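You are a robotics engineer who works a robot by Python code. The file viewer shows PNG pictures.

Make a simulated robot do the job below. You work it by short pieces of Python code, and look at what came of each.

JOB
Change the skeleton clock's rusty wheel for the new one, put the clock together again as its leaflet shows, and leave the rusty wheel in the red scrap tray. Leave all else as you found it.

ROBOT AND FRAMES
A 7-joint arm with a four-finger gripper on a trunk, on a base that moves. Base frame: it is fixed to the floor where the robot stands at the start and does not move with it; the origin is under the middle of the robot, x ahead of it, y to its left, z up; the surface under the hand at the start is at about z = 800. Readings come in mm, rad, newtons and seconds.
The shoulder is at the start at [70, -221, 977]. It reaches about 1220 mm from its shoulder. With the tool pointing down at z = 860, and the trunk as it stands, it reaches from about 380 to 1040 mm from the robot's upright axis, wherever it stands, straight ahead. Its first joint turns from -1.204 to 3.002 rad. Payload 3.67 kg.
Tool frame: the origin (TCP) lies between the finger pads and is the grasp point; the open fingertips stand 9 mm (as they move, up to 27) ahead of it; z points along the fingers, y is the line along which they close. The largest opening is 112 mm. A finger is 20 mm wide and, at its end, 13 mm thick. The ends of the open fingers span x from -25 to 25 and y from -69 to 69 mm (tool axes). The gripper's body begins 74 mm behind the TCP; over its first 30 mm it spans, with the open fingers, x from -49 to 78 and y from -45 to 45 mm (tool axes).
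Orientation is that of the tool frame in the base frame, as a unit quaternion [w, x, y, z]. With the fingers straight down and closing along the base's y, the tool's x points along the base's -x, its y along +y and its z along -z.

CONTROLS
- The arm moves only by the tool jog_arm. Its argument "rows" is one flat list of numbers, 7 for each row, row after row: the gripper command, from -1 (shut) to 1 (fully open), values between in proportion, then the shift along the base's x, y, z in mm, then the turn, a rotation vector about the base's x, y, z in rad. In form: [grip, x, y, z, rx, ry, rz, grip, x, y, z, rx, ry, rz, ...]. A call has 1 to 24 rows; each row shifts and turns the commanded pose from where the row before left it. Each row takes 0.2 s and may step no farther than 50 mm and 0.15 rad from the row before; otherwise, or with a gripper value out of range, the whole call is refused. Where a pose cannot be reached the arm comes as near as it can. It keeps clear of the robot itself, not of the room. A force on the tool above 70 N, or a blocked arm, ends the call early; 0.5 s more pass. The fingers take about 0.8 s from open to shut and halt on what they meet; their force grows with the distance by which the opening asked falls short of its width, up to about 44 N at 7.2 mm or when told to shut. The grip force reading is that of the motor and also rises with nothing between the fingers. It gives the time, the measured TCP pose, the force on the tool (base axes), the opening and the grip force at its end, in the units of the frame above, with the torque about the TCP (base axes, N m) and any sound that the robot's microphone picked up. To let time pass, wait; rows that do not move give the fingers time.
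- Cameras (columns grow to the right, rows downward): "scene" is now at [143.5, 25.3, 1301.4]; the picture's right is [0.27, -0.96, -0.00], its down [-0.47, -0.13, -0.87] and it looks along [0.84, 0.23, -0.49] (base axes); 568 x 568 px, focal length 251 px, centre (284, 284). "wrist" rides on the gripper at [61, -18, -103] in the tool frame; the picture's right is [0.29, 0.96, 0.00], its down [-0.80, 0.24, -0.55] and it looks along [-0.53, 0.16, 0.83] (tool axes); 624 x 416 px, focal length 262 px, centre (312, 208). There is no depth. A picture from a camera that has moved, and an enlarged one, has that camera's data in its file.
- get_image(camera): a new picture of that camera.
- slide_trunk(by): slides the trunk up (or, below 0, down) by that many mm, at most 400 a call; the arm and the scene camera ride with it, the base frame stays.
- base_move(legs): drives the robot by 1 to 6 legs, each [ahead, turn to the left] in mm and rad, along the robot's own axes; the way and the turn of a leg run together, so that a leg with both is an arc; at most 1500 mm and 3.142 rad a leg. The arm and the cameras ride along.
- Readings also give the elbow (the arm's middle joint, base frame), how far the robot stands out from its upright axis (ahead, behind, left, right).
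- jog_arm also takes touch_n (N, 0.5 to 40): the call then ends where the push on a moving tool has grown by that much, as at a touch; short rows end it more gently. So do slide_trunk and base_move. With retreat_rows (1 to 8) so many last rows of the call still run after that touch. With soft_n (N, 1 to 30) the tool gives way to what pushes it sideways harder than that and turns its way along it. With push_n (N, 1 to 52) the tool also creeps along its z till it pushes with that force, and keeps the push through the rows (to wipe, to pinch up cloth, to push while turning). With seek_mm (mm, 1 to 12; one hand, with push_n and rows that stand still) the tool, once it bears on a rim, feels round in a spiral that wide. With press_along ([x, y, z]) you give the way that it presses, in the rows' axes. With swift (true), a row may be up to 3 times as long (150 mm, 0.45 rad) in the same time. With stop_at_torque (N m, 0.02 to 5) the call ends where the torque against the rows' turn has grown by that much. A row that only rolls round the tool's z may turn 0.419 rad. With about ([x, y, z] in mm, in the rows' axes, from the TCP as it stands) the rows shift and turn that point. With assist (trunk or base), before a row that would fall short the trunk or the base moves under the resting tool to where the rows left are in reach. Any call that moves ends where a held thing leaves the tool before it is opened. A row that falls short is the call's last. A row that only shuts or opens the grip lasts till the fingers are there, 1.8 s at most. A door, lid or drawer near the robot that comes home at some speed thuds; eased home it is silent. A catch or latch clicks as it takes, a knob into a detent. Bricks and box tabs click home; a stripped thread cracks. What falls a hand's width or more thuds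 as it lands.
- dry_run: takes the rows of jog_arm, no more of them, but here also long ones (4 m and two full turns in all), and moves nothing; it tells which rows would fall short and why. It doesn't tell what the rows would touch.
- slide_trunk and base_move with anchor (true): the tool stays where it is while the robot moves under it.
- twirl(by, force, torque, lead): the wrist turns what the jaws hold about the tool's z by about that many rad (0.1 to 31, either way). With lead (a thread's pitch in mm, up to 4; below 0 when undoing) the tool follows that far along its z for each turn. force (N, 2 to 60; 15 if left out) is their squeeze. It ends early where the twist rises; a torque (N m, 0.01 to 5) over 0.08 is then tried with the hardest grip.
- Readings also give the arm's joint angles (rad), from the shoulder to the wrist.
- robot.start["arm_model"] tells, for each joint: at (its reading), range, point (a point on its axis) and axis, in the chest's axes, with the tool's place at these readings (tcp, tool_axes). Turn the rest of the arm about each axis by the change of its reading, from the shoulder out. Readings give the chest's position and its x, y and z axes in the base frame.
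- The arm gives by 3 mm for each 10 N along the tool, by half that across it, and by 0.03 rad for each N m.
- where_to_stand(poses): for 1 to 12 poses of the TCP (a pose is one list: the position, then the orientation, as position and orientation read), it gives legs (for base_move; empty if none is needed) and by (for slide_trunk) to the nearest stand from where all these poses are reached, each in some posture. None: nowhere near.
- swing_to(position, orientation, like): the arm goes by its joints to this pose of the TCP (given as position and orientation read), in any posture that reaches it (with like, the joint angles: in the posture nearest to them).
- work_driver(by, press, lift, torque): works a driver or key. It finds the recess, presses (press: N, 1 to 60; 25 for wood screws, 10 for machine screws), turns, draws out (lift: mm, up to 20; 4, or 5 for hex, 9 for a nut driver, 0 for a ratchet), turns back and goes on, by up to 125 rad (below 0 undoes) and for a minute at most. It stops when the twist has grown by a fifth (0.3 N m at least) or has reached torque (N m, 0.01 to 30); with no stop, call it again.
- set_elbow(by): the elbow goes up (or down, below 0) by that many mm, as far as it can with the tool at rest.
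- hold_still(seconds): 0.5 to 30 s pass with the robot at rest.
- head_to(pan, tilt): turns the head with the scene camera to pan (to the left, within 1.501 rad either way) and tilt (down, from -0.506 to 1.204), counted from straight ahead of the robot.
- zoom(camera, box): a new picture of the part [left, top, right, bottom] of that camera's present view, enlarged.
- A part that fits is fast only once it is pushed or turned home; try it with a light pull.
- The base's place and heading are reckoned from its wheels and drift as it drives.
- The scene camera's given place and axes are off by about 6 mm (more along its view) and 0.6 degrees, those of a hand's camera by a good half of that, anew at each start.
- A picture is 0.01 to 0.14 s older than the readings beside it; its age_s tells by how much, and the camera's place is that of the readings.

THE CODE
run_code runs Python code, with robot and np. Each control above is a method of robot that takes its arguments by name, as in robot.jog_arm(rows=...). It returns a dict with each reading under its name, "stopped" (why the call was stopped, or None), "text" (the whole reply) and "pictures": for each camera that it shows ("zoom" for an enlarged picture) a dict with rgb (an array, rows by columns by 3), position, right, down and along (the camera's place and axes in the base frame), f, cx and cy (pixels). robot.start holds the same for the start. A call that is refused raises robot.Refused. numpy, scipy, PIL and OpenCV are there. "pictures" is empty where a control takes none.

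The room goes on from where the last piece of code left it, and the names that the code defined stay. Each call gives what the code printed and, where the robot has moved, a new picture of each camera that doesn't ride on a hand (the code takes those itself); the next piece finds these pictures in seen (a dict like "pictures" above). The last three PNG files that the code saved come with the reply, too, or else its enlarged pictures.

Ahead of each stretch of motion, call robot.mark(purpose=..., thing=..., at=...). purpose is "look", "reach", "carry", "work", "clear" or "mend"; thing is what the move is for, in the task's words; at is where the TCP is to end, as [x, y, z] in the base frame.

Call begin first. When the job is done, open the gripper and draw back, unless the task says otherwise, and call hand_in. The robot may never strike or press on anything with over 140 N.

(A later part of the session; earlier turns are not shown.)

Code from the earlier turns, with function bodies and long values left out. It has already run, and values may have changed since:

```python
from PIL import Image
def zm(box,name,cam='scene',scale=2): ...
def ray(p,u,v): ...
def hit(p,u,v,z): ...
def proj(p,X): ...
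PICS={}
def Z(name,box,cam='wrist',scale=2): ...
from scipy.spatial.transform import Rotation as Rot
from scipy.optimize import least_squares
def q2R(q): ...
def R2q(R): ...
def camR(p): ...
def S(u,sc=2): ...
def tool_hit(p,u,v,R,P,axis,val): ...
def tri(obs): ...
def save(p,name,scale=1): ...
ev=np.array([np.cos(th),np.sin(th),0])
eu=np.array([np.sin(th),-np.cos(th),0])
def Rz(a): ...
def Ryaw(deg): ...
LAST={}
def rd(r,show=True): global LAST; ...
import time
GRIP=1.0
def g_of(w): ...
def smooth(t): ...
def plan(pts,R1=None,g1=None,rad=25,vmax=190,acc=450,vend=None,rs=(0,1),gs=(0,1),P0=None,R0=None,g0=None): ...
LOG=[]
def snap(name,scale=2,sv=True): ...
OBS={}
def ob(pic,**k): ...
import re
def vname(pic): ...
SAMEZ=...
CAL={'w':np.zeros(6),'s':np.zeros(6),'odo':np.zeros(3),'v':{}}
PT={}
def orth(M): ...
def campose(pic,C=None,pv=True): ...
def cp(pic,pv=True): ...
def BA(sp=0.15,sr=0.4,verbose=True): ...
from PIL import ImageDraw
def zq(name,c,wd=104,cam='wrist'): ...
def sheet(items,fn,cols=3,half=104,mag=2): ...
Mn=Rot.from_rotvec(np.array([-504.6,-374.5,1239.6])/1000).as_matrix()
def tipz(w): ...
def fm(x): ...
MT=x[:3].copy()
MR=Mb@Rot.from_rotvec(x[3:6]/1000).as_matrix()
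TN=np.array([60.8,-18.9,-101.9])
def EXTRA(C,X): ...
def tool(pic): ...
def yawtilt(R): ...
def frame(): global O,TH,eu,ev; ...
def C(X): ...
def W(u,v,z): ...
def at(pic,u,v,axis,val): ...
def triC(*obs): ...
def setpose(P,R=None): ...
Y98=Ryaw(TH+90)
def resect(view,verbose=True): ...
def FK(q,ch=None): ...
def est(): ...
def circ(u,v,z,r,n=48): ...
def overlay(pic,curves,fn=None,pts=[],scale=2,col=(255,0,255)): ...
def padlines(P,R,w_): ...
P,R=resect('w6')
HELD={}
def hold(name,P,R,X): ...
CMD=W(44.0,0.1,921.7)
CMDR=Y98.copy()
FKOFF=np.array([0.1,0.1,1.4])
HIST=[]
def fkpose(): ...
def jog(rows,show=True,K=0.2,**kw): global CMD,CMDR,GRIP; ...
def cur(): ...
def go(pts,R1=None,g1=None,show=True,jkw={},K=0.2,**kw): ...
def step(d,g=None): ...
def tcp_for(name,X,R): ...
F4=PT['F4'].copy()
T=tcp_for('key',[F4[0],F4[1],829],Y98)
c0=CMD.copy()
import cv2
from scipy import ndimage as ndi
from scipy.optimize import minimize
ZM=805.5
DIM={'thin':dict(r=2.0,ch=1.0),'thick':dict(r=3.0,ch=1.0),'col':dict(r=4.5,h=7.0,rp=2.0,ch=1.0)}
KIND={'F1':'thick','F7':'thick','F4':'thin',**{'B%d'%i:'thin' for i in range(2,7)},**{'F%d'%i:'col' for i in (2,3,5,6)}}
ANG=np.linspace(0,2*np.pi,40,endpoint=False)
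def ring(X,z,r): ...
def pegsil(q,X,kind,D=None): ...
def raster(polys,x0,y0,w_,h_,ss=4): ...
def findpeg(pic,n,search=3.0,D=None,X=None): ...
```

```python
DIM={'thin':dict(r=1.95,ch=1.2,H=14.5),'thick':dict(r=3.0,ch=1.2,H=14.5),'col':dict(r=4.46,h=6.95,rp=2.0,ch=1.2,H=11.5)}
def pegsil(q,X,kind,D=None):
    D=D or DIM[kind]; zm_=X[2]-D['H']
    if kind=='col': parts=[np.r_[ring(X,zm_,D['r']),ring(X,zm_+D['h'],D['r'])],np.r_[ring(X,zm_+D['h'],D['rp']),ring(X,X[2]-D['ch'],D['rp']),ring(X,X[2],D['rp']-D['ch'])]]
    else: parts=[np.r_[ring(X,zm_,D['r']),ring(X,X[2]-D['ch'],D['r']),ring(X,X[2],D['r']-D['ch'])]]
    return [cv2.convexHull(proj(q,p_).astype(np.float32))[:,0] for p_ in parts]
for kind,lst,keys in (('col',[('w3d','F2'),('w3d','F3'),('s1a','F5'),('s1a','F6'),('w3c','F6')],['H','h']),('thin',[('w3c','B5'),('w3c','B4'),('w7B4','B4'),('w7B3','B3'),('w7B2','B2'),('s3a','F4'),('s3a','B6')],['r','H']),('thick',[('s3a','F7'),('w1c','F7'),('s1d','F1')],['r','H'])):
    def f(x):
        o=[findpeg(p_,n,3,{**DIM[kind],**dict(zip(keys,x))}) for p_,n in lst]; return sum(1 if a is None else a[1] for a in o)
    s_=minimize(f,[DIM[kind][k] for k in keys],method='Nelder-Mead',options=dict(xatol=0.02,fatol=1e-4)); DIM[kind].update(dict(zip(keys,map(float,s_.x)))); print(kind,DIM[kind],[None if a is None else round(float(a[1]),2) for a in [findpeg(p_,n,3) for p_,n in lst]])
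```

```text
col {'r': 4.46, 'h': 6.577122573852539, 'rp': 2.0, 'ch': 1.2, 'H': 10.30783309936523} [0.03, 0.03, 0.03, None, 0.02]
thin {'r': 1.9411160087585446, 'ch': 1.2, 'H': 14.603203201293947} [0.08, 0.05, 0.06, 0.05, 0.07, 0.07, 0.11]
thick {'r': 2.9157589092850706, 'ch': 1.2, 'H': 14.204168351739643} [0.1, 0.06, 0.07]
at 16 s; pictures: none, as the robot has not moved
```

```python
DIM['thin'].update(r=1.95,H=14.5); DIM['thick'].update(r=2.93,H=14.5); DIM['col'].update(h=6.6,H=10.5)
for n in KIND: PT[n][2]=ZM+DIM[KIND[n]]['H']
for pic in list(OBS):
    for n in list(OBS[pic]):
        if n in KIND: del OBS[pic][n]
def autopegs(pics,names=None,thr=0.13):
    for pic in pics:
        got=[]
        for n in (names or KIND):
            q=cp(pic)
            if (PT[n]-q['position'])@q['along']<30: continue
            a=findpeg(pic,n)
            if a is not None and a[1]<(thr if KIND[n]!='col' else 0.06): ob(pic,**{n:tuple(a[0]*2)}); got.append(n)
        print(pic,got,end='; ')
autopegs(['s0m1','s0m2','w1c','s1c','s1d','w2b','w2c','w3c','w3d','w7F5','w7B4','w7B3','w7B2'])
FRONT=['F%d'%i for i in range(1,8)]
def EXTRA(Cc,X):
    t=TN+Mn@Cc['w'][:3]; M=Mn@Rot.from_rotvec(Cc['w'][3:]/1000).as_matrix()
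    out=list((t-MT)/0.4)+list(Rot.from_matrix(MR.T@M).as_rotvec()*1000/2)
    zm=X['matFR'][2]; out+=[(X[n][2]-zm-DIM[KIND[n]]['H'])/0.1 for n in KIND]
    for i in range(1,6): out+=list((X[FRONT[i]][:2]-X['F1'][:2]-(X['F7'][:2]-X['F1'][:2])*i/6)/0.08)
    # joint readings as a second measure of each wrist view's pose (up to a common offset)
    E=[]
    for v in Cc['v']:
        if v[0]=='w' and v!='w0' and v in PICS and 'read' in PICS[v]:
            if 'fk' not in PICS[v]: PICS[v]['fk']=FK(PICS[v]['read']['joint angles'],PICS[v]['read'])[:2]
            Pf,Rf=PICS[v]['fk']; R,P=campose(v,Cc); Rt=R@MR.T; E.append(np.r_[P-Rt@MT-Pf,Rot.from_matrix(Rf.T@Rt).as_rotvec()*1000])
    E=np.array(E); m=E.mean(0); out+=list(((E-m)/np.array([.4,.4,.4,1.3,1.3,1.3])).ravel())+list(m/np.array([1,1,1,2,2,2])); EXTRA.E=E
    return out
SAMEZ=[g for g in SAMEZ if g[0] not in KIND]
t0=time.time(); sd=BA(0.6,2.5); print(time.time()-t0); frame(); print(O,TH); print(EXTRA.E)
for n in PT: print(n,C(PT[n]),end=' | ')
for v in ('w6','w7'): print(v,C(tool(v)[0]),yawtilt(tool(v)[1]))
```

```text
s0m1 ['F1', 'F4', 'B2', 'B3', 'F2', 'F3']; s0m2 ['F7', 'B6', 'F5', 'F6']; w1c ['F7', 'B4', 'B5', 'B6', 'F5', 'F6']; s1c ['F7', 'F4', 'B5', 'F5', 'F6']; s1d ['F1', 'B2', 'B3', 'F2', 'F3']; w2b ['F1', 'F4', 'B2', 'B3', 'B4', 'F2', 'F3', 'F5']; w2c []; w3c ['B4', 'B5', 'F5', 'F6']; w3d ['F4', 'B2', 'B3', 'F2', 'F3']; w7F5 ['F5']; w7B4 ['B4']; w7B3 ['B3']; w7B2 ['B2']; code17:74: RuntimeWarning: invalid value encountered in sqrt
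  cov=np.linalg.inv(sol.jac.T@sol.jac); sd=np.sqrt(np.diag(cov))
cost 66.3 n 269
w [ 0.73 -2.64 -1.16  6.5  -6.25 -3.55] sd [0.32 0.34 0.36 1.05 1.09 1.15]
s [  6.66   6.71 -14.5    6.73  -3.82  -1.24] odo [-0.34  0.5   5.33]
s0 [ 0.04 -0.27  0.16  0.27 -0.19  0.08]
s1 [-0.11  0.18 -0.18 -0.12 -0.15  0.19]
w0 [-0.05  0.28  0.04 -1.88  0.22 -1.6 ]
w1 [-0.13 -0.36  0.55  0.19 -1.05 -0.34]
w2 [ 0.67 -0.24 -0.02  0.88  1.68  0.21]
w3 [ 0.16 -0.79 -0.59 -1.42 -0.14  1.85]
w4 [-0.49  0.2  -1.06 -1.11  0.47  0.92]
w5 [-0.03  0.42  0.02  0.27 -0.99 -1.55]
w6 [0.41 1.27 0.9  0.68 0.48 0.14]
w7 [-0.79 -0.33 -0.14  0.51 -0.04  0.99]
 resid w2a {'blacktip': array([-0.25, -0.38]), 'bluetop': array([0.4 , 0.46])}
 resid w2b {'matFL': array([1.36, 0.17])}
4.271479606628418
[652.56 168.66   0.  ] 8.633624693218975
[[ 0.75 -0.38  0.38 -0.    0.79  1.63]
 [ 0.69 -0.08  0.4  -1.03 -0.23  0.79]
 [ 0.57 -0.06  0.99  0.13 -1.35 -0.67]
 [ 0.68 -0.25  0.98 -0.41 -0.69  0.75]
 [ 0.92 -0.35  1.15 -0.39 -1.14  0.8 ]
 [ 0.73 -0.82  0.29 -0.09 -1.    0.64]
 [ 1.   -0.08  0.64 -0.77 -0.47  0.98]]
nutL [  0.    -0.07 877.91] | dialR [105.03  15.54 873.02] | dialL [ 57.99  15.63 873.03] | h4 [115.     0.06 865.04] | bluetip [ 81.45  25.97 881.84] | blacktip [ 99.28   0.06 875.28] | F6 [ 72.76 170.43 817.24] | F7 [135.88 170.46 821.21] | h5 [144.46   0.08 865.03] | h6 [171.     0.03 865.05] | h7 [195.48  -0.01 865.04] | nutR [225.9   -0.1  877.93] | matFR [177.47 139.8  806.71] | F1 [-242.86  170.18  821.18] | F2 [-179.75  170.23  817.24] | F3 [-116.63  170.28  817.24] | F4 [-53.48 170.32 821.23] | B2 [-162.7   240.36  821.23] | B3 [-92.47 240.36 821.21] | newtop [-237.73  240.27  852.58] | matFL [-271.39  139.09  806.67] | B4 [-22.45 240.56 821.2 ] | B5 [ 52.81 240.49 821.22] | B6 [122.93 240.56 821.21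] | F5 [  9.62 170.37 817.25] | matBR [177.32 278.91 806.68] | r1 [402.68   5.7  807.9 ] | r2 [442.6   5.5 807.9] | r3 [522.5    5.45 807.92] | r1b [402.49 135.01 807.92] | r2b [442.72 134.88 807.92] | r3b [522.66 134.79 807.92] | bluetop [ 81.5    0.09 888.06] | keytop [ 59.25   4.59 930.33] | w6 [ 43.45  -0.15 920.9 ] (98.55, array([2.82, 0.67]))
w7 [-54.26 169.43 878.16] (98.62, array([1.81, 2.97]))
at 16 s; pictures: none, as the robot has not moved
```

```python
ob('w3b',keytop=(540,330)); ob('s1a',keytop=(533,256)); PT['keytop']=W(44,0,900.6)
_E0=EXTRA
def EXTRA(Cc,X):
    t=TN+Mn@Cc['w'][:3]; M=Mn@Rot.from_rotvec(Cc['w'][3:]/1000).as_matrix()
    out=list((t-MT)/0.4)+list(Rot.from_matrix(MR.T@M).as_rotvec()*1000/2)
    zs=np.array([X[n][2]-DIM[KIND[n]]['H'] for n in KIND]); out+=list((zs-zs.mean())/0.1)
    for i in range(1,6): out+=list((X[FRONT[i]][:2]-X['F1'][:2]-(X['F7'][:2]-X['F1'][:2])*i/6)/0.08)
    E=[]
    for v in Cc['v']:
        if v[0]=='w' and v!='w0' and v in PICS and 'read' in PICS[v]:
            if 'fk' not in PICS[v]: PICS[v]['fk']=FK(PICS[v]['read']['joint angles'],PICS[v]['read'])[:2]
            Pf,Rf=PICS[v]['fk']; R,P=campose(v,Cc); Rt=R@MR.T; E.append(np.r_[P-Rt@MT-Pf,Rot.from_matrix(Rf.T@Rt).as_rotvec()*1000])
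    E=np.array(E); m=E.mean(0); out+=list(((E-m)/np.array([.4,.4,.4,1.3,1.3,1.3])).ravel())+list(m/np.array([1,1,1,2,2,2])); EXTRA.E=E
    return out
sd=BA(0.6,2.5,False); frame(); print(O,TH); print(EXTRA.E)
for n in PT: print(n,C(PT[n]),end=' | ')
for v in ('w6','w7'): print(v,C(tool(v)[0]),yawtilt(tool(v)[1]))
overlay('w3c',[np.r_[ring(PT[n],PT[n][2]-DIM[KIND[n]]['H'],DIM[KIND[n]]['r'])] for n in ('B5','B4','F5','F6')],pts=[PT[n] for n in ('B5','B4','F5','F6')])
```

```text
cost 57.2 n 273
w [ 0.73 -2.63 -1.16  6.43 -6.48 -3.69] sd [0.32 0.34 0.36 1.05 1.09 1.15]
s [  6.95   6.83 -14.59   6.78  -4.32  -0.63] odo [-0.51  0.65  4.96]
 resid w2a {'blacktip': array([-0.24, -0.41]), 'bluetop': array([0.41, 0.44])}
[652.6  168.78   0.  ] 8.610285637174265
[[ 0.77 -0.4   0.52  0.41  0.49  1.48]
 [ 0.68 -0.06  0.43 -0.49 -0.42  0.74]
 [ 0.6  -0.03  1.01  0.25 -1.52 -0.64]
 [ 0.72 -0.22  0.9  -0.14 -0.87  0.79]
 [ 0.95 -0.33  1.12 -0.1  -1.27  0.81]
 [ 0.76 -0.81  0.29  0.2  -1.15  0.65]
 [ 1.04 -0.03  0.69 -0.45 -0.66  1.05]]
nutL [  0.    -0.09 877.73] | dialR [105.09  15.56 872.79] | dialL [ 58.02  15.64 872.81] | h4 [115.07   0.07 864.77] | bluetip [ 81.49  26.   881.62] | blacktip [ 99.36   0.06 875.05] | F6 [ 72.77 170.44 817.25] | F7 [135.92 170.48 821.21] | h5 [144.55   0.11 864.76] | h6 [171.1    0.06 864.77] | h7 [195.6    0.01 864.76] | nutR [226.01  -0.16 877.74] | matFR [177.54 140.51 805.49] | F1 [-242.98  170.14  821.21] | F2 [-179.84  170.19  817.26] | F3 [-116.69  170.25  817.26] | F4 [-53.52 170.3  821.25] | B2 [-162.8   240.33  821.26] | B3 [-92.54 240.35 821.24] | newtop [-237.86  240.24  852.63] | matFL [-272.4   140.43  805.48] | B4 [-22.49 240.58 821.23] | B5 [ 52.78 240.52 821.24] | B6 [122.95 240.61 821.24] | F5 [  9.61 170.38 817.26] | matBR [177.32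 280.11 805.48] | r1 [402.84   5.79 807.37] | r2 [442.79   5.58 807.37] | r3 [522.75   5.54 807.38] | r1b [402.65 135.24 807.38] | r2b [442.92 135.11 807.39] | r3b [522.92 135.01 807.38] | bluetop [ 81.56   0.09 887.87] | keytop [ 43.96   0.05 900.22] | w6 [ 43.56  -0.16 920.9 ] (98.55, array([3.02, 0.4 ]))
w7 [-54.26 169.4  878.22] (98.62, array([2.05, 2.68]))
at 16 s; pictures: w3c.png
```

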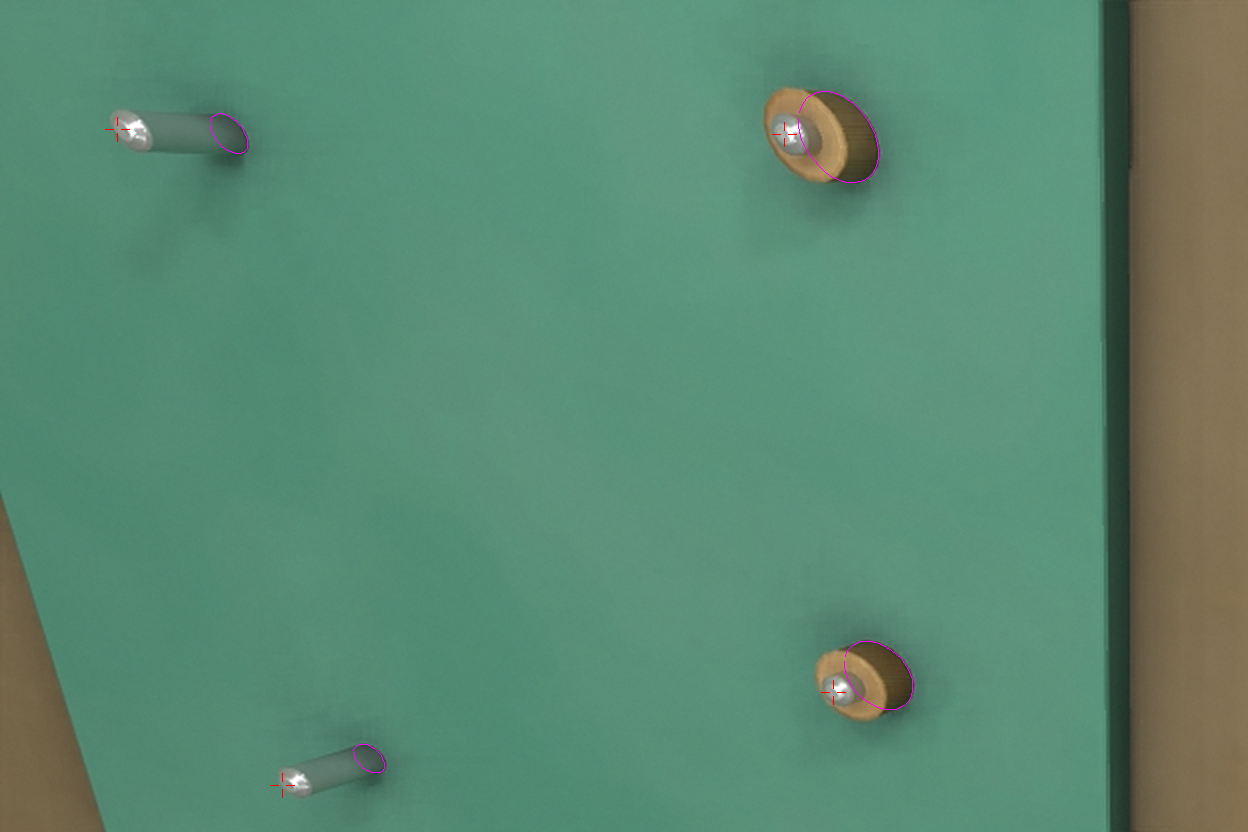

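```python
FKOFF=EXTRA.E.mean(0)[:3]; Y98=Ryaw(TH+90); Y8=Ryaw(TH)
P6,R6=tool('w6'); hold('key',P6,R6,W(44,0,869.8))
def scene_fix(pic):
    """shift of the scene view from the pegs it shows"""
    autopegs([pic]); v=vname(pic); pics=[p for p in OBS if vname(p)==v]
    def res(e):
        CAL['v'][v]=e; out=list(e/np.array([.6,.6,.6,2.5,2.5,2.5]))
        for p_ in pics:
            q=cp(p_)
            for n,uv in OBS[p_].items(): out+=list((proj(q,PT[n])-np.array(uv)/2)/0.6)
        return np.array(out)
    s_=least_squares(res,np.zeros(6),loss='soft_l1'); res(s_.x); print('res',s_.fun[6:].round(1))
scene_fix('s7a')
P,R=tool('w7'); Kb=P+R@HELD['key']['t']; print('key bottom',C(Kb))
def crop_overlay(pic,curves,c,half,fn,mag=6,pts=[]):
    q=cp(pic); u,v=proj(q,c); a=Image.fromarray(np.asarray(q['rgb']).astype(np.uint8)); S_=2*half*mag
    im=a.transform((S_,S_),Image.EXTENT,(u-half,v-half,u+half,v+half),Image.BICUBIC); d=ImageDraw.Draw(im)
    for cv in curves: d.line([tuple(a_) for a_ in (proj(q,np.array(cv))-[u-half,v-half])*mag],fill=(255,0,255),width=1)
    for X in pts:
        a_,b_=(proj(q,X)-[u-half,v-half])*mag
        for sg in (-1,1): d.line([a_+sg*4,b_,a_+sg*12,b_],fill=(255,0,0)); d.line([a_,b_+sg*4,a_,b_+sg*12],fill=(255,0,0))
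    if fn: im.save(fn)
    return im
def rg(X,z,r): a=ring(X,z,r); return np.r_[a,a[:1]]
crop_overlay('s7a',[rg(Kb,Kb[2],4.75),rg(Kb,Kb[2]+15.5,4.75),rg(PT['F4'],806.7,1.95)],Kb,60,'o.png',pts=[PT['F4']])
```

```text
held key [ 0.6  -0.15 51.1 ]
s7a ['F4', 'F3', 'F5']; res [-0.4 -1.6  0.3  0.6  0.1  0.3]
key bottom [-53.78 169.43 827.11]
at 16 s; pictures: o.png
```

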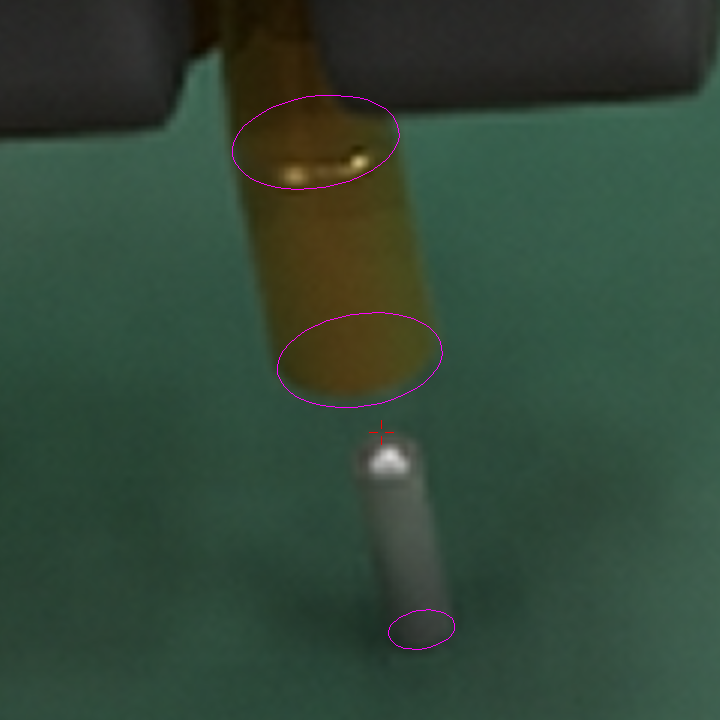

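```python
print('CMD',C(CMD),'true',C(P))
CMD=0.3*CMD+0.7*P
T=P+0.55*eu+0.85*ev; d=T-CMD; dc=np.array([d@eu,d@ev,0])
r=jog([step(dc+[0,0,-2]),step((0,0,-3)),step((0,0,-4)),step((0,0,-4)),step((0,0,-4)),step((0,0,-3)),step((0,0,-2)),step((0,0,-1.5))],touch_n=6)
print(r['text'][:300])
Z('s8a',[198,240,246,288],'scene',scale=1)
```

```text
CMD [-54.37 168.63 879.59] true [-54.26 169.4  878.22]
t 18.2 n 8 fk [-53.55 170.34 857.29] rd [-53.47 170.72 857.3 ] e [0.16 0.1  2.16] er [ 4.  3. -2.] F [-1.9 -0.9  0.3] M [0.06, 0.02, 0.03] w 3.1 gf 40.2 stopped in row 8: the force on the tool changed by as much as was asked; the commanded pose now lies on the row's line, as far along as the tool got {'stopped in row 8': "the force on the tool changed by as much as was asked; the commanded pose now lies on the row's line, as far along as the tool got"}
CMD reset
time_s: 18.2
position: [813.4, 247.2, 857.3]
orientation: [0.0, 0.758, -0.652, -0.002]
wrist_force: [-1.2, 1.7, 0.3]
moment: [0.06, 0.02, 0.03]
grip_width: 3.1
grip_force: 40.2
joint angles: [2.431, 0.136, 0.41, 1.649, -0.459, -0.908, -0.773]
elbow: [567.7, -68.2, 1348.8]
joints allow a turn about t
at 18 s; pictures: scene, s8a.png
```

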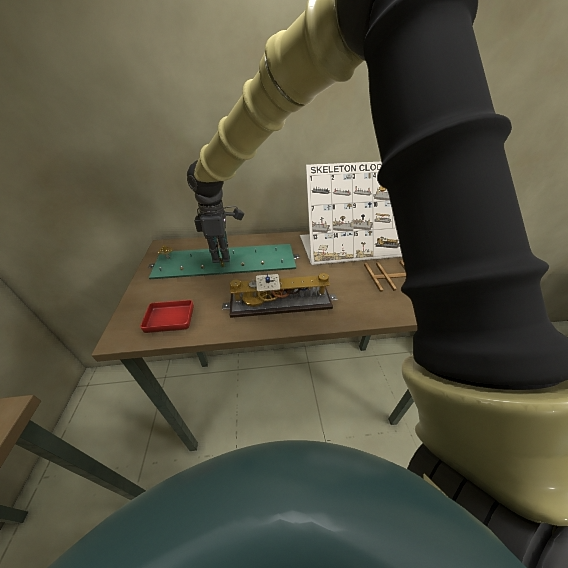

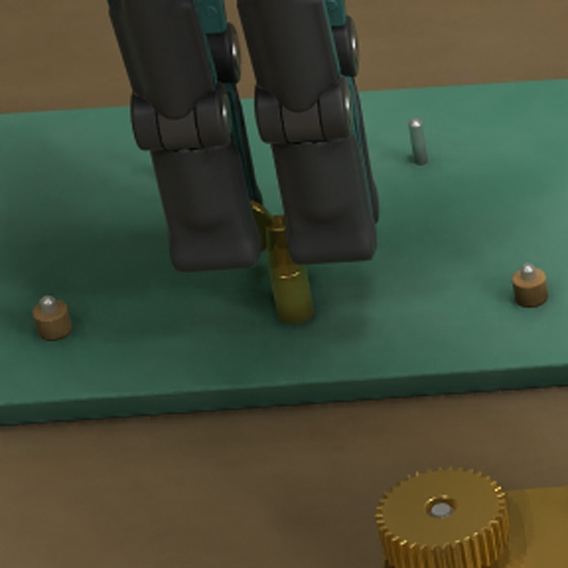

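```python
PARK={'key':fkpose()}
def jog(rows,show=True,K=0.2,**kw):
    global GRIP,CMD,CMDR
    for i in range(0,len(rows),24):
        ch=rows[i:i+24]; r=robot.jog_arm(rows=[float(x) for row in ch for x in row],**kw); GRIP=ch[-1][0]; rd(r,False); LOG.append((ch,kw,{k:v for k,v in r.items() if k!='pictures'}))
        m=re.search(r'row (\d+)',r['stopped'] or ''); n=int(m.group(1)) if m else len(ch)
        for row in ch[:n]: CMD=CMD+np.array(row[1:4]); CMDR=Rot.from_rotvec(row[4:7]).as_matrix()@CMDR
        if r['stopped']: GRIP=ch[n-1][0]; break
    Pf,Rf=fkpose()
    if r['stopped']:
        d=np.array(ch[n-1][1:4])
        if "row's line" in r['stopped'] and np.linalg.norm(d)>0 and 'retreat_rows' not in kw: d=d/np.linalg.norm(d); CMD=CMD+d*((Pf-CMD)@d)
        else: CMD=Pf.copy(); CMDR=Rf.copy()
    e=Pf-CMD; er=Rot.from_matrix(Rf@CMDR.T).as_rotvec()*1000
    F=np.array(r.get('mean force',r['wrist_force'])); Fc=np.array([F@eu,F@ev,F[2]])
    HIST.append((CMD.copy(),Pf.copy(),r['joint angles'],F,r['stopped']))
    extra={k:v for k,v in r.items() if not k.startswith('stopped') and k not in ('text','time_s','position','orientation','wrist_force','moment','grip_width','grip_force','joint angles','elbow','trunk travel left (down, up)','robot x, y, heading','stands out','chest position','chest axes','head pan, tilt','pictures','mean force',"joints allow a turn about the tool's z of")}
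    st=r['stopped'] or ''; st=st.split(':')[0]+' (touch)' if 'as much as was asked' in st else st
    if show: print('t',r['time_s'],'n',len(rows),'fk',C(Pf),'rd',C(r['position']),'e',np.array([e@eu,e@ev,e[2]]),'er',er.round(0),'F',Fc.round(1),'M',r['moment'],'w',r['grip_width'],'gf',r['grip_force'],st,extra or '')
    if not r['stopped'] and np.linalg.norm(F)<2: CMD=CMD+K*e; CMDR=Rot.from_rotvec(K*er/1000).as_matrix()@CMDR
    return r
def gripat(u,v,ztip,R,w_,x=0): return W(u,v,ztip+tipz(w_))-R@np.array([x,0,0])
robot.mark(purpose='clear',thing='winding key',at=list(map(float,CMD+[0,0,30])))
jog([step((0,0,0),g_of(14))])
T=gripat(81.5,0,881,Y8,11.5,15)
robot.mark(purpose='reach',thing='blue minute hand',at=list(map(float,T)))
c0=CMD.copy()
go([[c0[0],c0[1],935],[T[0],T[1],945],T],Y8,g_of(22),rad=[35,16],rs=(0.1,0.85),gs=(0.1,0.5),vend=200)
print(C(T)); snap('w9',sv=False); Z('w9a',[235,70,415,190])
```

```text
t 18.8 n 1 fk [-53.47 170.32 857.21] rd [-53.14 170.88 856.9 ] e [ 0.08 -0.02 -0.08] er [-0.  0. -0.] F [-0.7 -0.2  0.5] M [0.02, 0.01, 0.02] w 14.0 gf 0.1  
t 23.3 n 20 fk [ 81.92  15.72 907.06] rd [ 82.18  15.87 907.1 ] e [ 0.42  0.72 -0.25] er [-7.  4.  2.] F [-0.6  1.  -0.5] M [0.0, 0.0, 0.0] w 21.8 gf 0.0  
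[ 81.5   15.   907.31]
at 23 s; pictures: scene, w9a.png
```

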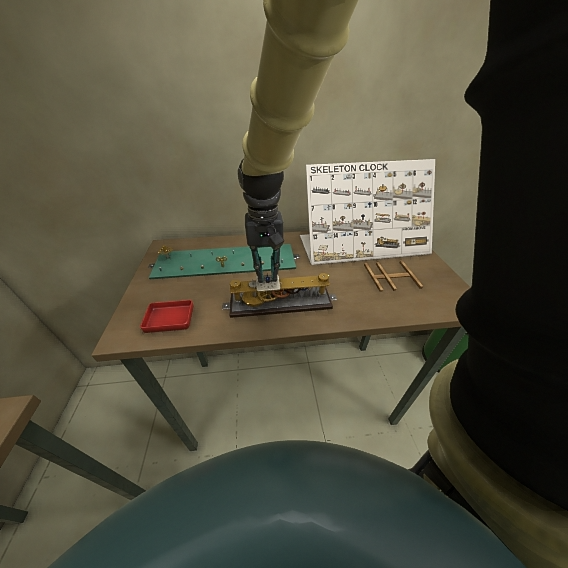

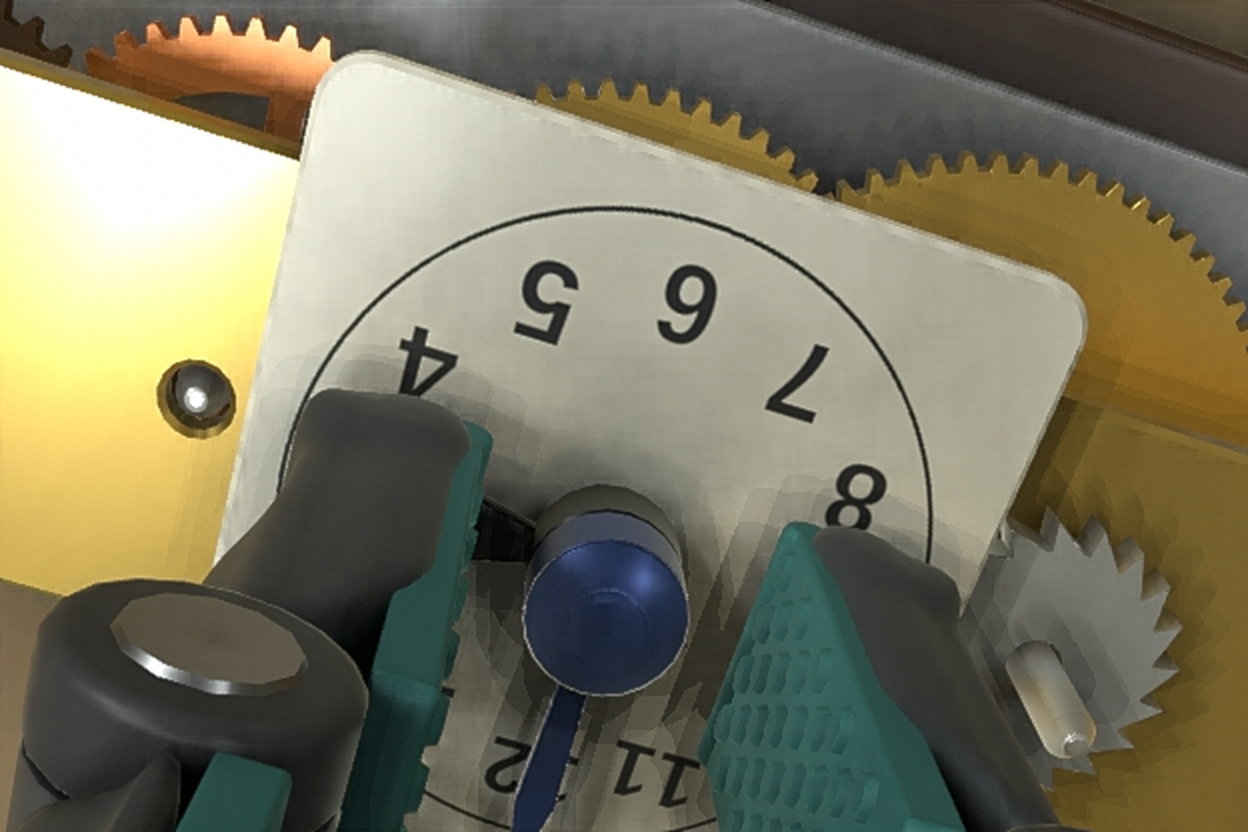

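```python
def grads(pic):
    p=PICS[pic]
    if 'gx' not in p:
        I=np.log(p['rgb'].astype(np.float32)+25); p['gx']=np.stack([ndi.gaussian_filter(I[...,k],1.0,order=(0,1)) for k in range(3)],-1); p['gy']=np.stack([ndi.gaussian_filter(I[...,k],1.0,order=(1,0)) for k in range(3)],-1)
    return p['gx'],p['gy']
def escore(pic,uv,nr,cap=0.06):
    gx,gy=grads(pic); uv=uv.astype(np.float32); sh=uv.shape[:-1]
    mx=(uv[...,0]-0.5).reshape(-1,sh[-1]); my=(uv[...,1]-0.5).reshape(-1,sh[-1])
    a=cv2.remap(gx,mx,my,cv2.INTER_LINEAR).reshape(*sh,3); b=cv2.remap(gy,mx,my,cv2.INTER_LINEAR).reshape(*sh,3)
    n_=np.linalg.norm(a*nr[...,0,None]+b*nr[...,1,None],axis=-1); t_=np.linalg.norm(-a*nr[...,1,None]+b*nr[...,0,None],axis=-1)
    g=np.maximum(n_-1.5*t_,0); return (g/(g+cap)).mean(-1)
def curve_uv(q,curves):
    U=[];N=[]
    for cv in curves:
        uv=proj(q,np.array(cv)); t=np.gradient(uv,axis=0); t/=np.linalg.norm(t,axis=1)[:,None]+1e-9; U.append(uv); N.append(np.c_[-t[:,1],t[:,0]])
    return np.concatenate(U),np.concatenate(N)
def findcurves(pic,curves,X,search=2.0):
    q=cp(pic); uv,nr=curve_uv(q,curves); k=q['f']/((X-q['position'])@q['along']); m=int(search*k)+1
    g=np.arange(-m,m+1); D=np.stack(np.meshgrid(g,g),-1).reshape(-1,1,2); sc=escore(pic,uv[None]+D,nr[None]); d=D[sc.argmax(),0].astype(float)
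    g=np.arange(-1,1.01,0.125); D=np.stack(np.meshgrid(g,g),-1).reshape(-1,1,2)+d; s2=escore(pic,uv[None]+D,nr[None]); d=D[s2.argmax(),0]
    return proj(q,X)+d,float(s2.max()),d/k
def cir(X,r,z=None,n=72,a0=0,a1=360):
    a=np.radians(np.linspace(a0,a1,n,endpoint=False)); return np.array(X)*[1,1,0]+np.outer(r*np.cos(a),eu)+np.outer(r*np.sin(a),ev)+[0,0,X[2] if z is None else z]
def scanr(pic,X,rs,search=1.5,**k):
    o=[(round(float(r),2),)+findcurves(pic,[cir(X,r,**k)],X,search)[1:] for r in rs]; b=max(o,key=lambda a:a[1]); return b[0],round(b[1],2),b[2]
print('h4',[scanr(p_,PT['h4'],np.arange(2.5,3.4,0.05)) for p_ in ('w3a','w1a','w9a')])
print('dialR',[scanr(p_,PT['dialR'],np.arange(2.0,3.2,0.05)) for p_ in ('w3a','w1a')],'dialL',scanr('w3a',PT['dialL'],np.arange(2.0,3.2,0.05)))
print('nut hole',[scanr(p_,PT['nutL'],np.arange(2.8,4,0.05)) for p_ in ('w3b','w3e','w1a')])
print('dial ring',[scanr(p_,W(81.55,0,872.8),np.arange(25.2,26.4,0.1),n=200) for p_ in ('w3a','w4a','w9a')])
print('blue',[scanr(p_,W(81.55,0,886.2),np.arange(5.7,6.3,0.05)) for p_ in ('w3a','w4a','w9a','w1a')])
```

```text
h4 [(3.1, 0.9, array([0.  , 0.07])), (2.65, 0.8, array([-0.25,  0.03])), (3.15, 0.86, array([0.32, 0.49]))]
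dialR [(2.05, 0.79, array([-0.11,  0.05])), (2.15, 0.85, array([-0.1 ,  0.06]))] dialL (2.25, 0.66, array([ 0.16, -0.08]))
nut hole [(3.4, 0.77, array([0.03, 0.05])), (3.4, 0.77, array([0.03, 0.08])), (2.8, 0.64, array([ 0.55, -0.51]))]
dial ring [(25.2, 0.86, array([-0.07,  0.07])), (25.2, 0.61, array([-0.1 ,  0.02])), (25.5, 0.51, array([0.33, 0.35]))]
blue [(5.9, 0.8, array([-0.05,  0.05])), (5.9, 0.82, array([-0.04, -0.07])), (5.8, 0.74, array([0.36, 0.25])), (5.85, 0.78, array([0.06, 0.06]))]
at 23 s; pictures: none, as the robot has not moved
```

```python
PT['ring']=W(81.55,0.05,872.8); PT['blue']=W(81.55,0.05,886.2)
FEAT={**{h:[(3.1,0)] for h in ('h4','h5','h6','h7')},'nutL':[(3.4,0)],'nutR':[(3.4,0)],'ring':[(25.15,0),(25.5,0)],'blue':[(5.9,0)]}
def fcurves(n,X=None):
    X=PT[n] if X is None else X; return [cir(X,r,X[2]+dz,n=72 if r<10 else 160) for r,dz in FEAT[n]]
def resect(view,verbose=True):
    pics=[p for p in OBS if vname(p)==view]; rr=PICS[view]['read']; Pf,Rf,_=FK(rr['joint angles'],rr); Pf=Pf+FKOFF
    def res(e):
        CAL['v'][view]=e; out=list(e/np.array([.7,.7,.7,2.5,2.5,2.5])); P,R=tool(view)
        out+=list((P-Pf)/0.5)+list((Rot.from_matrix(Rf.T@R).as_rotvec()*1000-FKROT)/1.2)
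        for pic in pics:
            q=cp(pic)
            for n,uv in OBS[pic].items():
                if n in PT:
                    dz=(PT[n]-q['position'])@q['along']; out+=list((proj(q,PT[n])-np.array(uv)/2)/np.hypot(0.6,0.12*q['f']/dz))
        return np.array(out)
    s_=least_squares(res,np.zeros(6),loss='soft_l1',f_scale=2); res(s_.x); P,R=tool(view)
    if verbose: print(view,'tool',C(P),'yaw',round(yawtilt(R)[0]-TH,2),'tilt',yawtilt(R)[1].round(0),'vs fk',(C(P)-C(Pf)),'res',s_.fun[12:].round(1))
    return P,R
FKROT=EXTRA.E.mean(0)[3:]
NV=[9]
def locate(names,view=None,thr=0.5):
    if view is None: NV[0]+=1; view='w%d'%NV[0]; snap(view,sv=False)
    resect(view,False); got=[]
    for n in names:
        q=cp(view); X=PT[n]; dz=(X-q['position'])@q['along']
        if dz<30: continue
        uv=proj(q,X-[0,0,5 if n in KIND else 0])
        if not(6<uv[0]<618 and 6<uv[1]<410): continue
        big=max([r for r,_ in FEAT.get(n,[(0,0)])]); pic=view+n
        zq(pic,uv,wd=float(np.clip(big*3.6*262/dz,104,400)))
        if n in KIND:
            a=findpeg(pic,n); ok=a is not None and a[1]<(0.14 if KIND[n]!='col' else 0.07)
        else: a=findcurves(pic,fcurves(n),X); ok=a[1]>thr
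        if ok: ob(pic,**{n:tuple(a[0]*2)})
        got.append('%s%s%s'%(n,':' if ok else ' NO ',None if a is None else round(float(a[1]),2)))
    print(got); return (view,)+resect(view)
def intool(P,R,X): return R.T@(np.array(X)-P)
v,P,R=locate(['h4','h5','nutL','blue','ring'],'w9',0.4)
print('hub bottom in tool',intool(P,R,W(81.55,0.05,879.7)),'tip z',tipz(11.5))
overlay('w9a',[cir(PT['blue'],5.9),cir(PT['blue'],5.9,879.7),cir(PT['blue'],5.9,873.7)]+padlines(P,R,21.8))
```

```text
['h4:0.85', 'h5:0.8', 'nutL:0.59', 'blue:0.76', 'ring:0.53']
w9 tool [ 81.33  15.89 907.41] yaw 0.07 tilt [-6.  3.] vs fk [-0.59  0.17  0.35] res [-0.1 -0.5  0.8 -0.2  0.7 -0.3 -1.2  1.1 -0.1  0.2]
hub bottom in tool [15.73 -0.04 27.77] tip z 26.31379805644425
at 23 s; pictures: w9a.png
```

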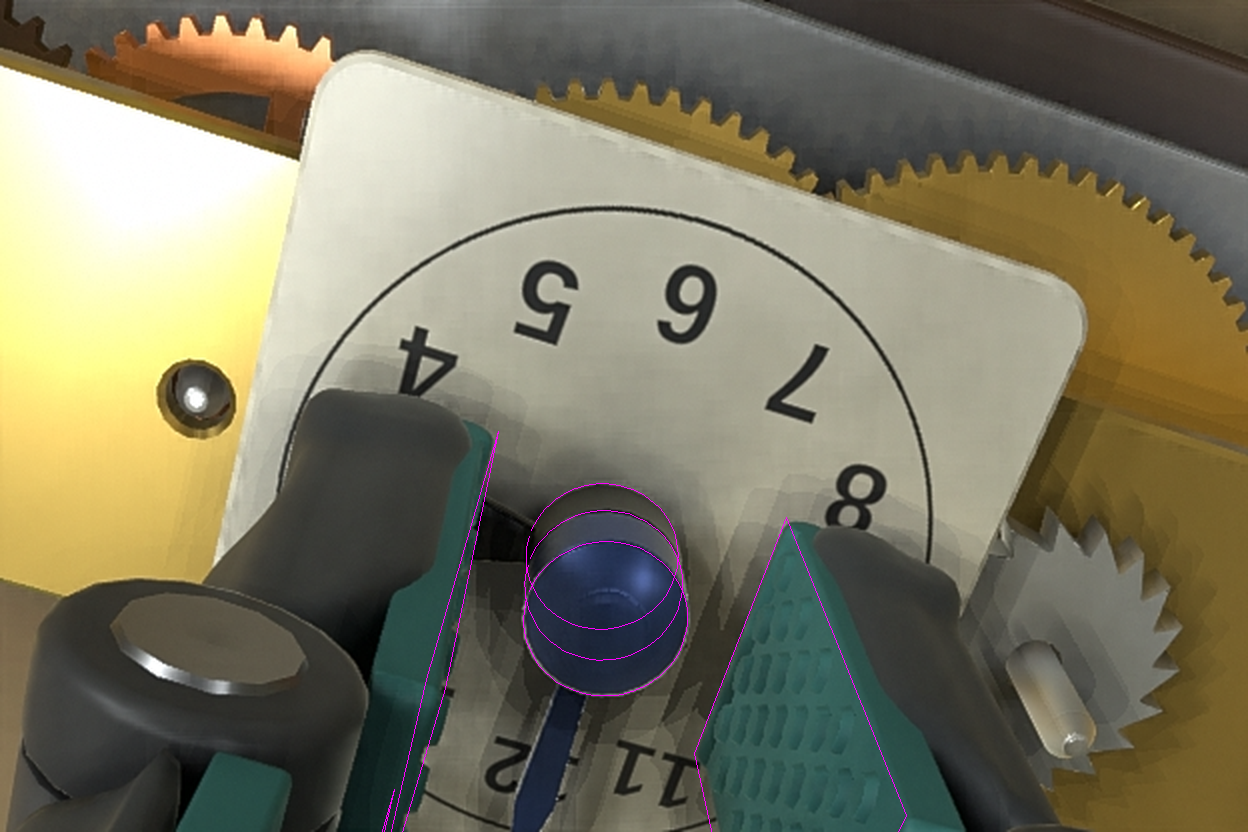

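```python
jog([step((0,0,0),g_of(6))])
v,P,R=locate(['h4','h5','nutL','blue','ring'],thr=0.4)
hold('blue',P,R,W(81.55,0.05,879.7))
Z(v+'a',[255,90,405,250]); print(LAST['grip_width'])
```

```text
t 24.4 n 1 fk [ 81.79  16.   907.  ] rd [ 82.11  16.08 906.6 ] e [ 0.21  0.85 -0.26] er [-5.  2.  2.] F [ 1.  -0.6  0.2] M [0.0, -0.01, -0.01] w 12.1 gf 29.1  
['h4:0.84', 'h5:0.78', 'nutL:0.61', 'blue:0.57', 'ring:0.53']
w10 tool [ 81.24  16.15 906.91] yaw 0.14 tilt [-6.  2.] vs fk [-0.55  0.16 -0.09] res [-0.1 -0.6  0.6 -0.2  0.2 -0.7 -0.5  0.8 -0.1  0.9]
held blue [16.02 -0.11 27.26]
12.1
at 24 s; pictures: scene, w10a.png
```

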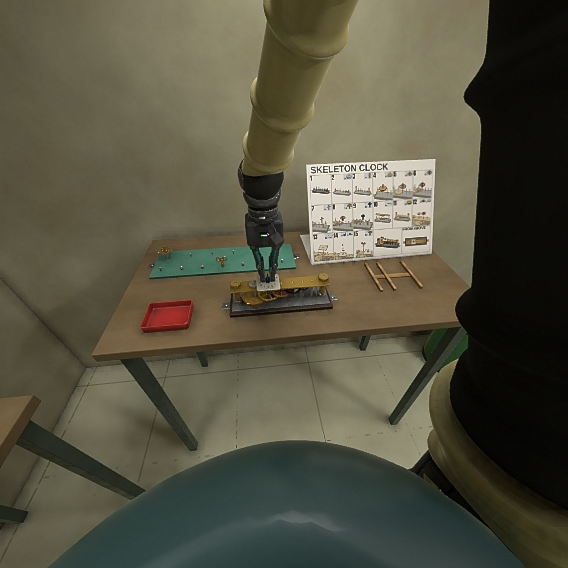

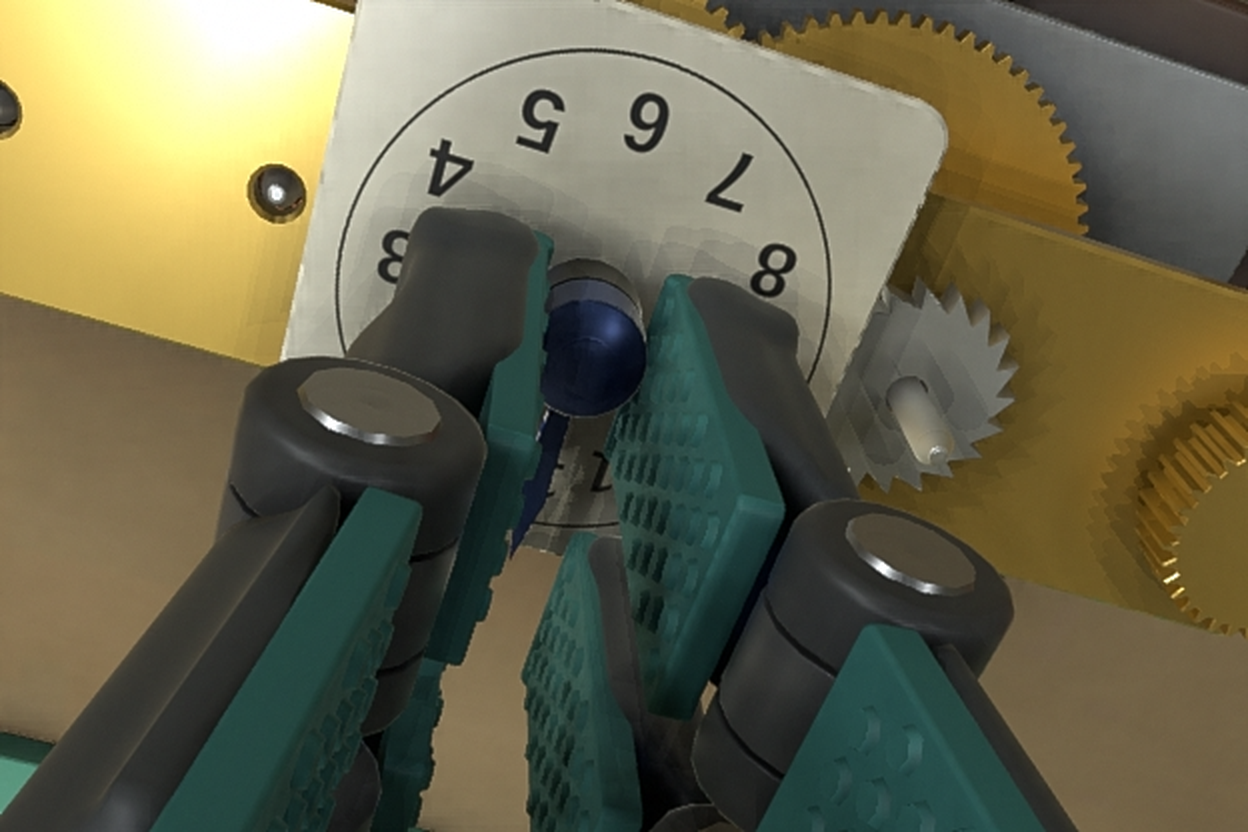

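```python
def heldcheck(name,pic,dz,r,search=2.0,tag=''):
    """where the held part's circle (dz above its reference point) now lies in the tool frame"""
    view=vname(pic); P,R=tool(view); t=HELD[name]['t']; X=P+R@(t-[0,0,dz]); a=findcurves(pic,[cir(X,r)],X,search)
    o,d=ray(cp(pic),*a[0]); o=R.T@(o-P); d=R.T@d; Y=o+d*(t[2]-dz-o[2])/d[2]; print(name,'in tool',Y+[0,0,dz],'was',t,'score',round(a[1],2),tag); return Y+[0,0,dz]
robot.mark(purpose='carry',thing='blue minute hand',at=list(map(float,W(72.8,186,840))))
jog([step((0,0,z)) for z in (1.5,3,5,6,4)])
v,P,R=locate(['h4','h5','ring'],thr=0.4); Z(v+'a',[255,90,405,190]); heldcheck('blue',v+'a',6.5,5.9)
Z('s11a',[244,258,292,306],'scene',scale=1)
```

```text
t 26.3 n 5 fk [ 82.67  13.89 927.27] rd [ 82.92  13.43 926.6 ] e [ 1.05 -1.42  0.56] er [-4.  1.  2.] F [-0.7 -0.4 -0.5] M [-0.01, -0.02, 0.0] w 12.1 gf 28.6  {'heard': 'pop'}
['h4:0.87', 'h5:0.86', 'ring:0.55']
w11 tool [ 82.55  13.59 927.26] yaw 0.09 tilt [-7.  2.] vs fk [-0.12 -0.3  -0.01] res [-0.1 -0.6  0.8 -0.3 -1.   0.9]
blue in tool [16.22 -0.16 27.26] was [16.02 -0.11 27.26] score 0.62
at 26 s; pictures: scene, w11a.png, s11a.png
```

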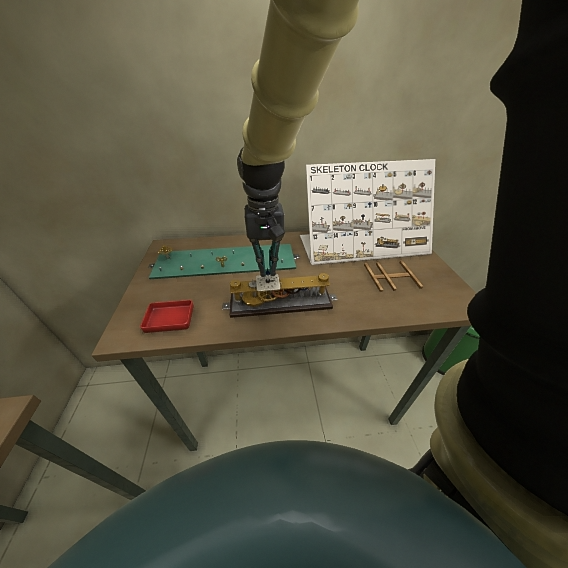

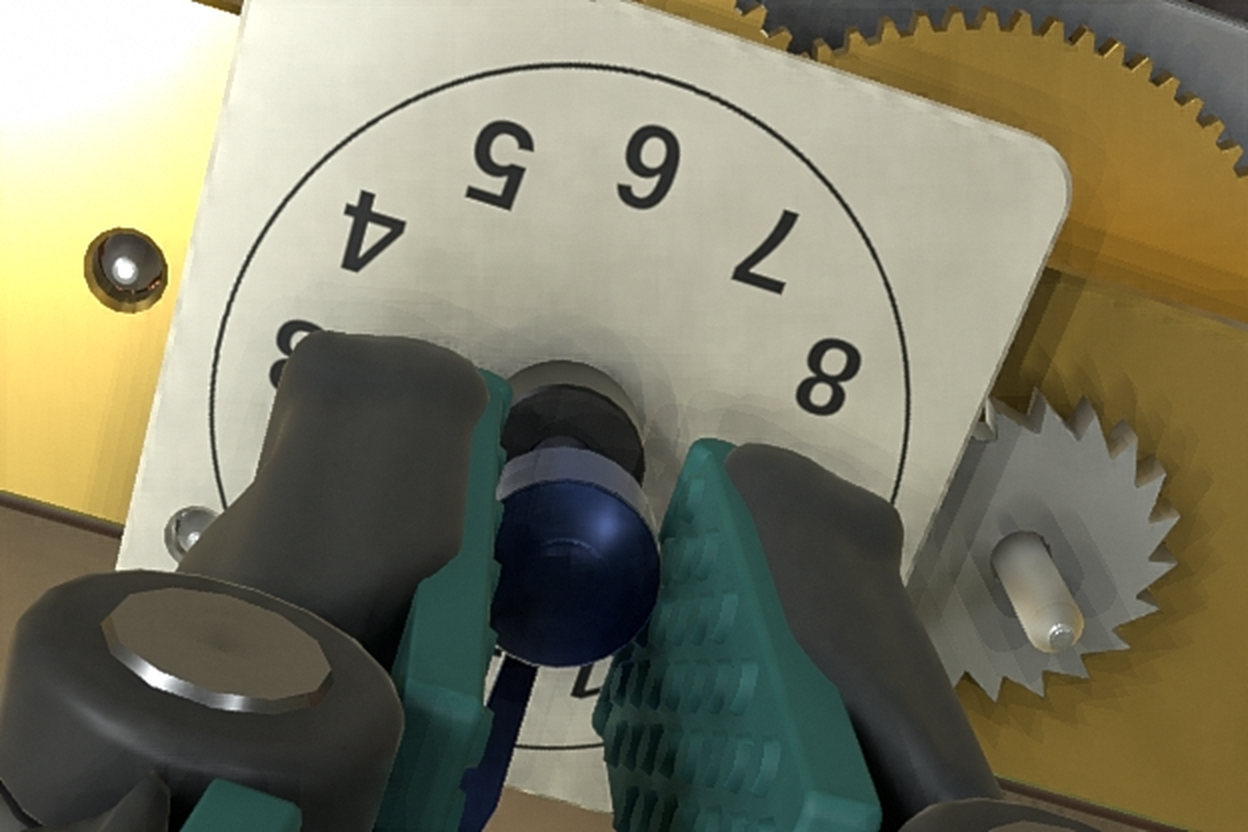

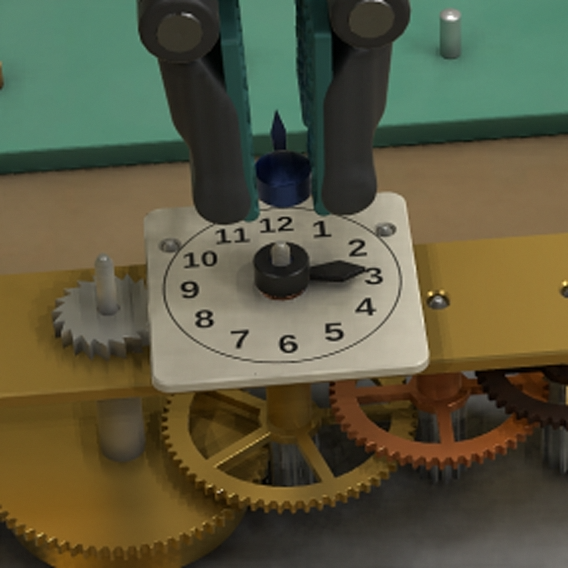

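```python
HELD['blue']['t']=np.array([16.12,-0.13,27.26])
T=tcp_for('blue',[*PT['F6'][:2],821.5],Y8); c0=CMD.copy()
go([c0+[0,0,8],[T[0],T[1],c0[2]+5],T],Y8,rad=[6,35],vend=200)
v,P,R=locate(['F5','F7','B4','B5','B6','F4'])
def where(name,P,R,X): 
    Y=P+R@HELD[name]['t']; d=C(X)-C(Y); print(name,'at',C(Y),'to go',d); return d
d=where('blue',P,R,PT['F6']); Z(v+'a',[255,90,405,190],scale=1); heldcheck('blue',v+'a',6.5,5.9); Z('s12a',[242,236,290,284],'scene',scale=1)
```

```text
t 29.4 n 14 fk [ 74.55 184.76 848.53] rd [ 73.33 183.89 847.6 ] e [ 1.91 -1.8  -0.23] er [ 1. -3.  4.] F [ 0.3  0.8 -0.4] M [-0.01, -0.01, -0.01] w 12.1 gf 29.2  
['F5:0.01', 'F7 NO 0.19', 'B4 NO None', 'B5 NO None', 'B6 NO 0.45', 'F4 NO 0.88']
w12 tool [ 74.01 184.41 848.71] yaw 0.16 tilt [ 2. -3.] vs fk [-0.53 -0.35  0.18] res [ 0.3 -0.1]
blue at [ 74.16 168.37 821.4 ] to go [-1.39  2.07 -4.15]
blue in tool [16.18 -0.15 27.26] was [16.12 -0.13 27.26] score 0.44
at 29 s; pictures: scene, w12a.png, s12a.png
```

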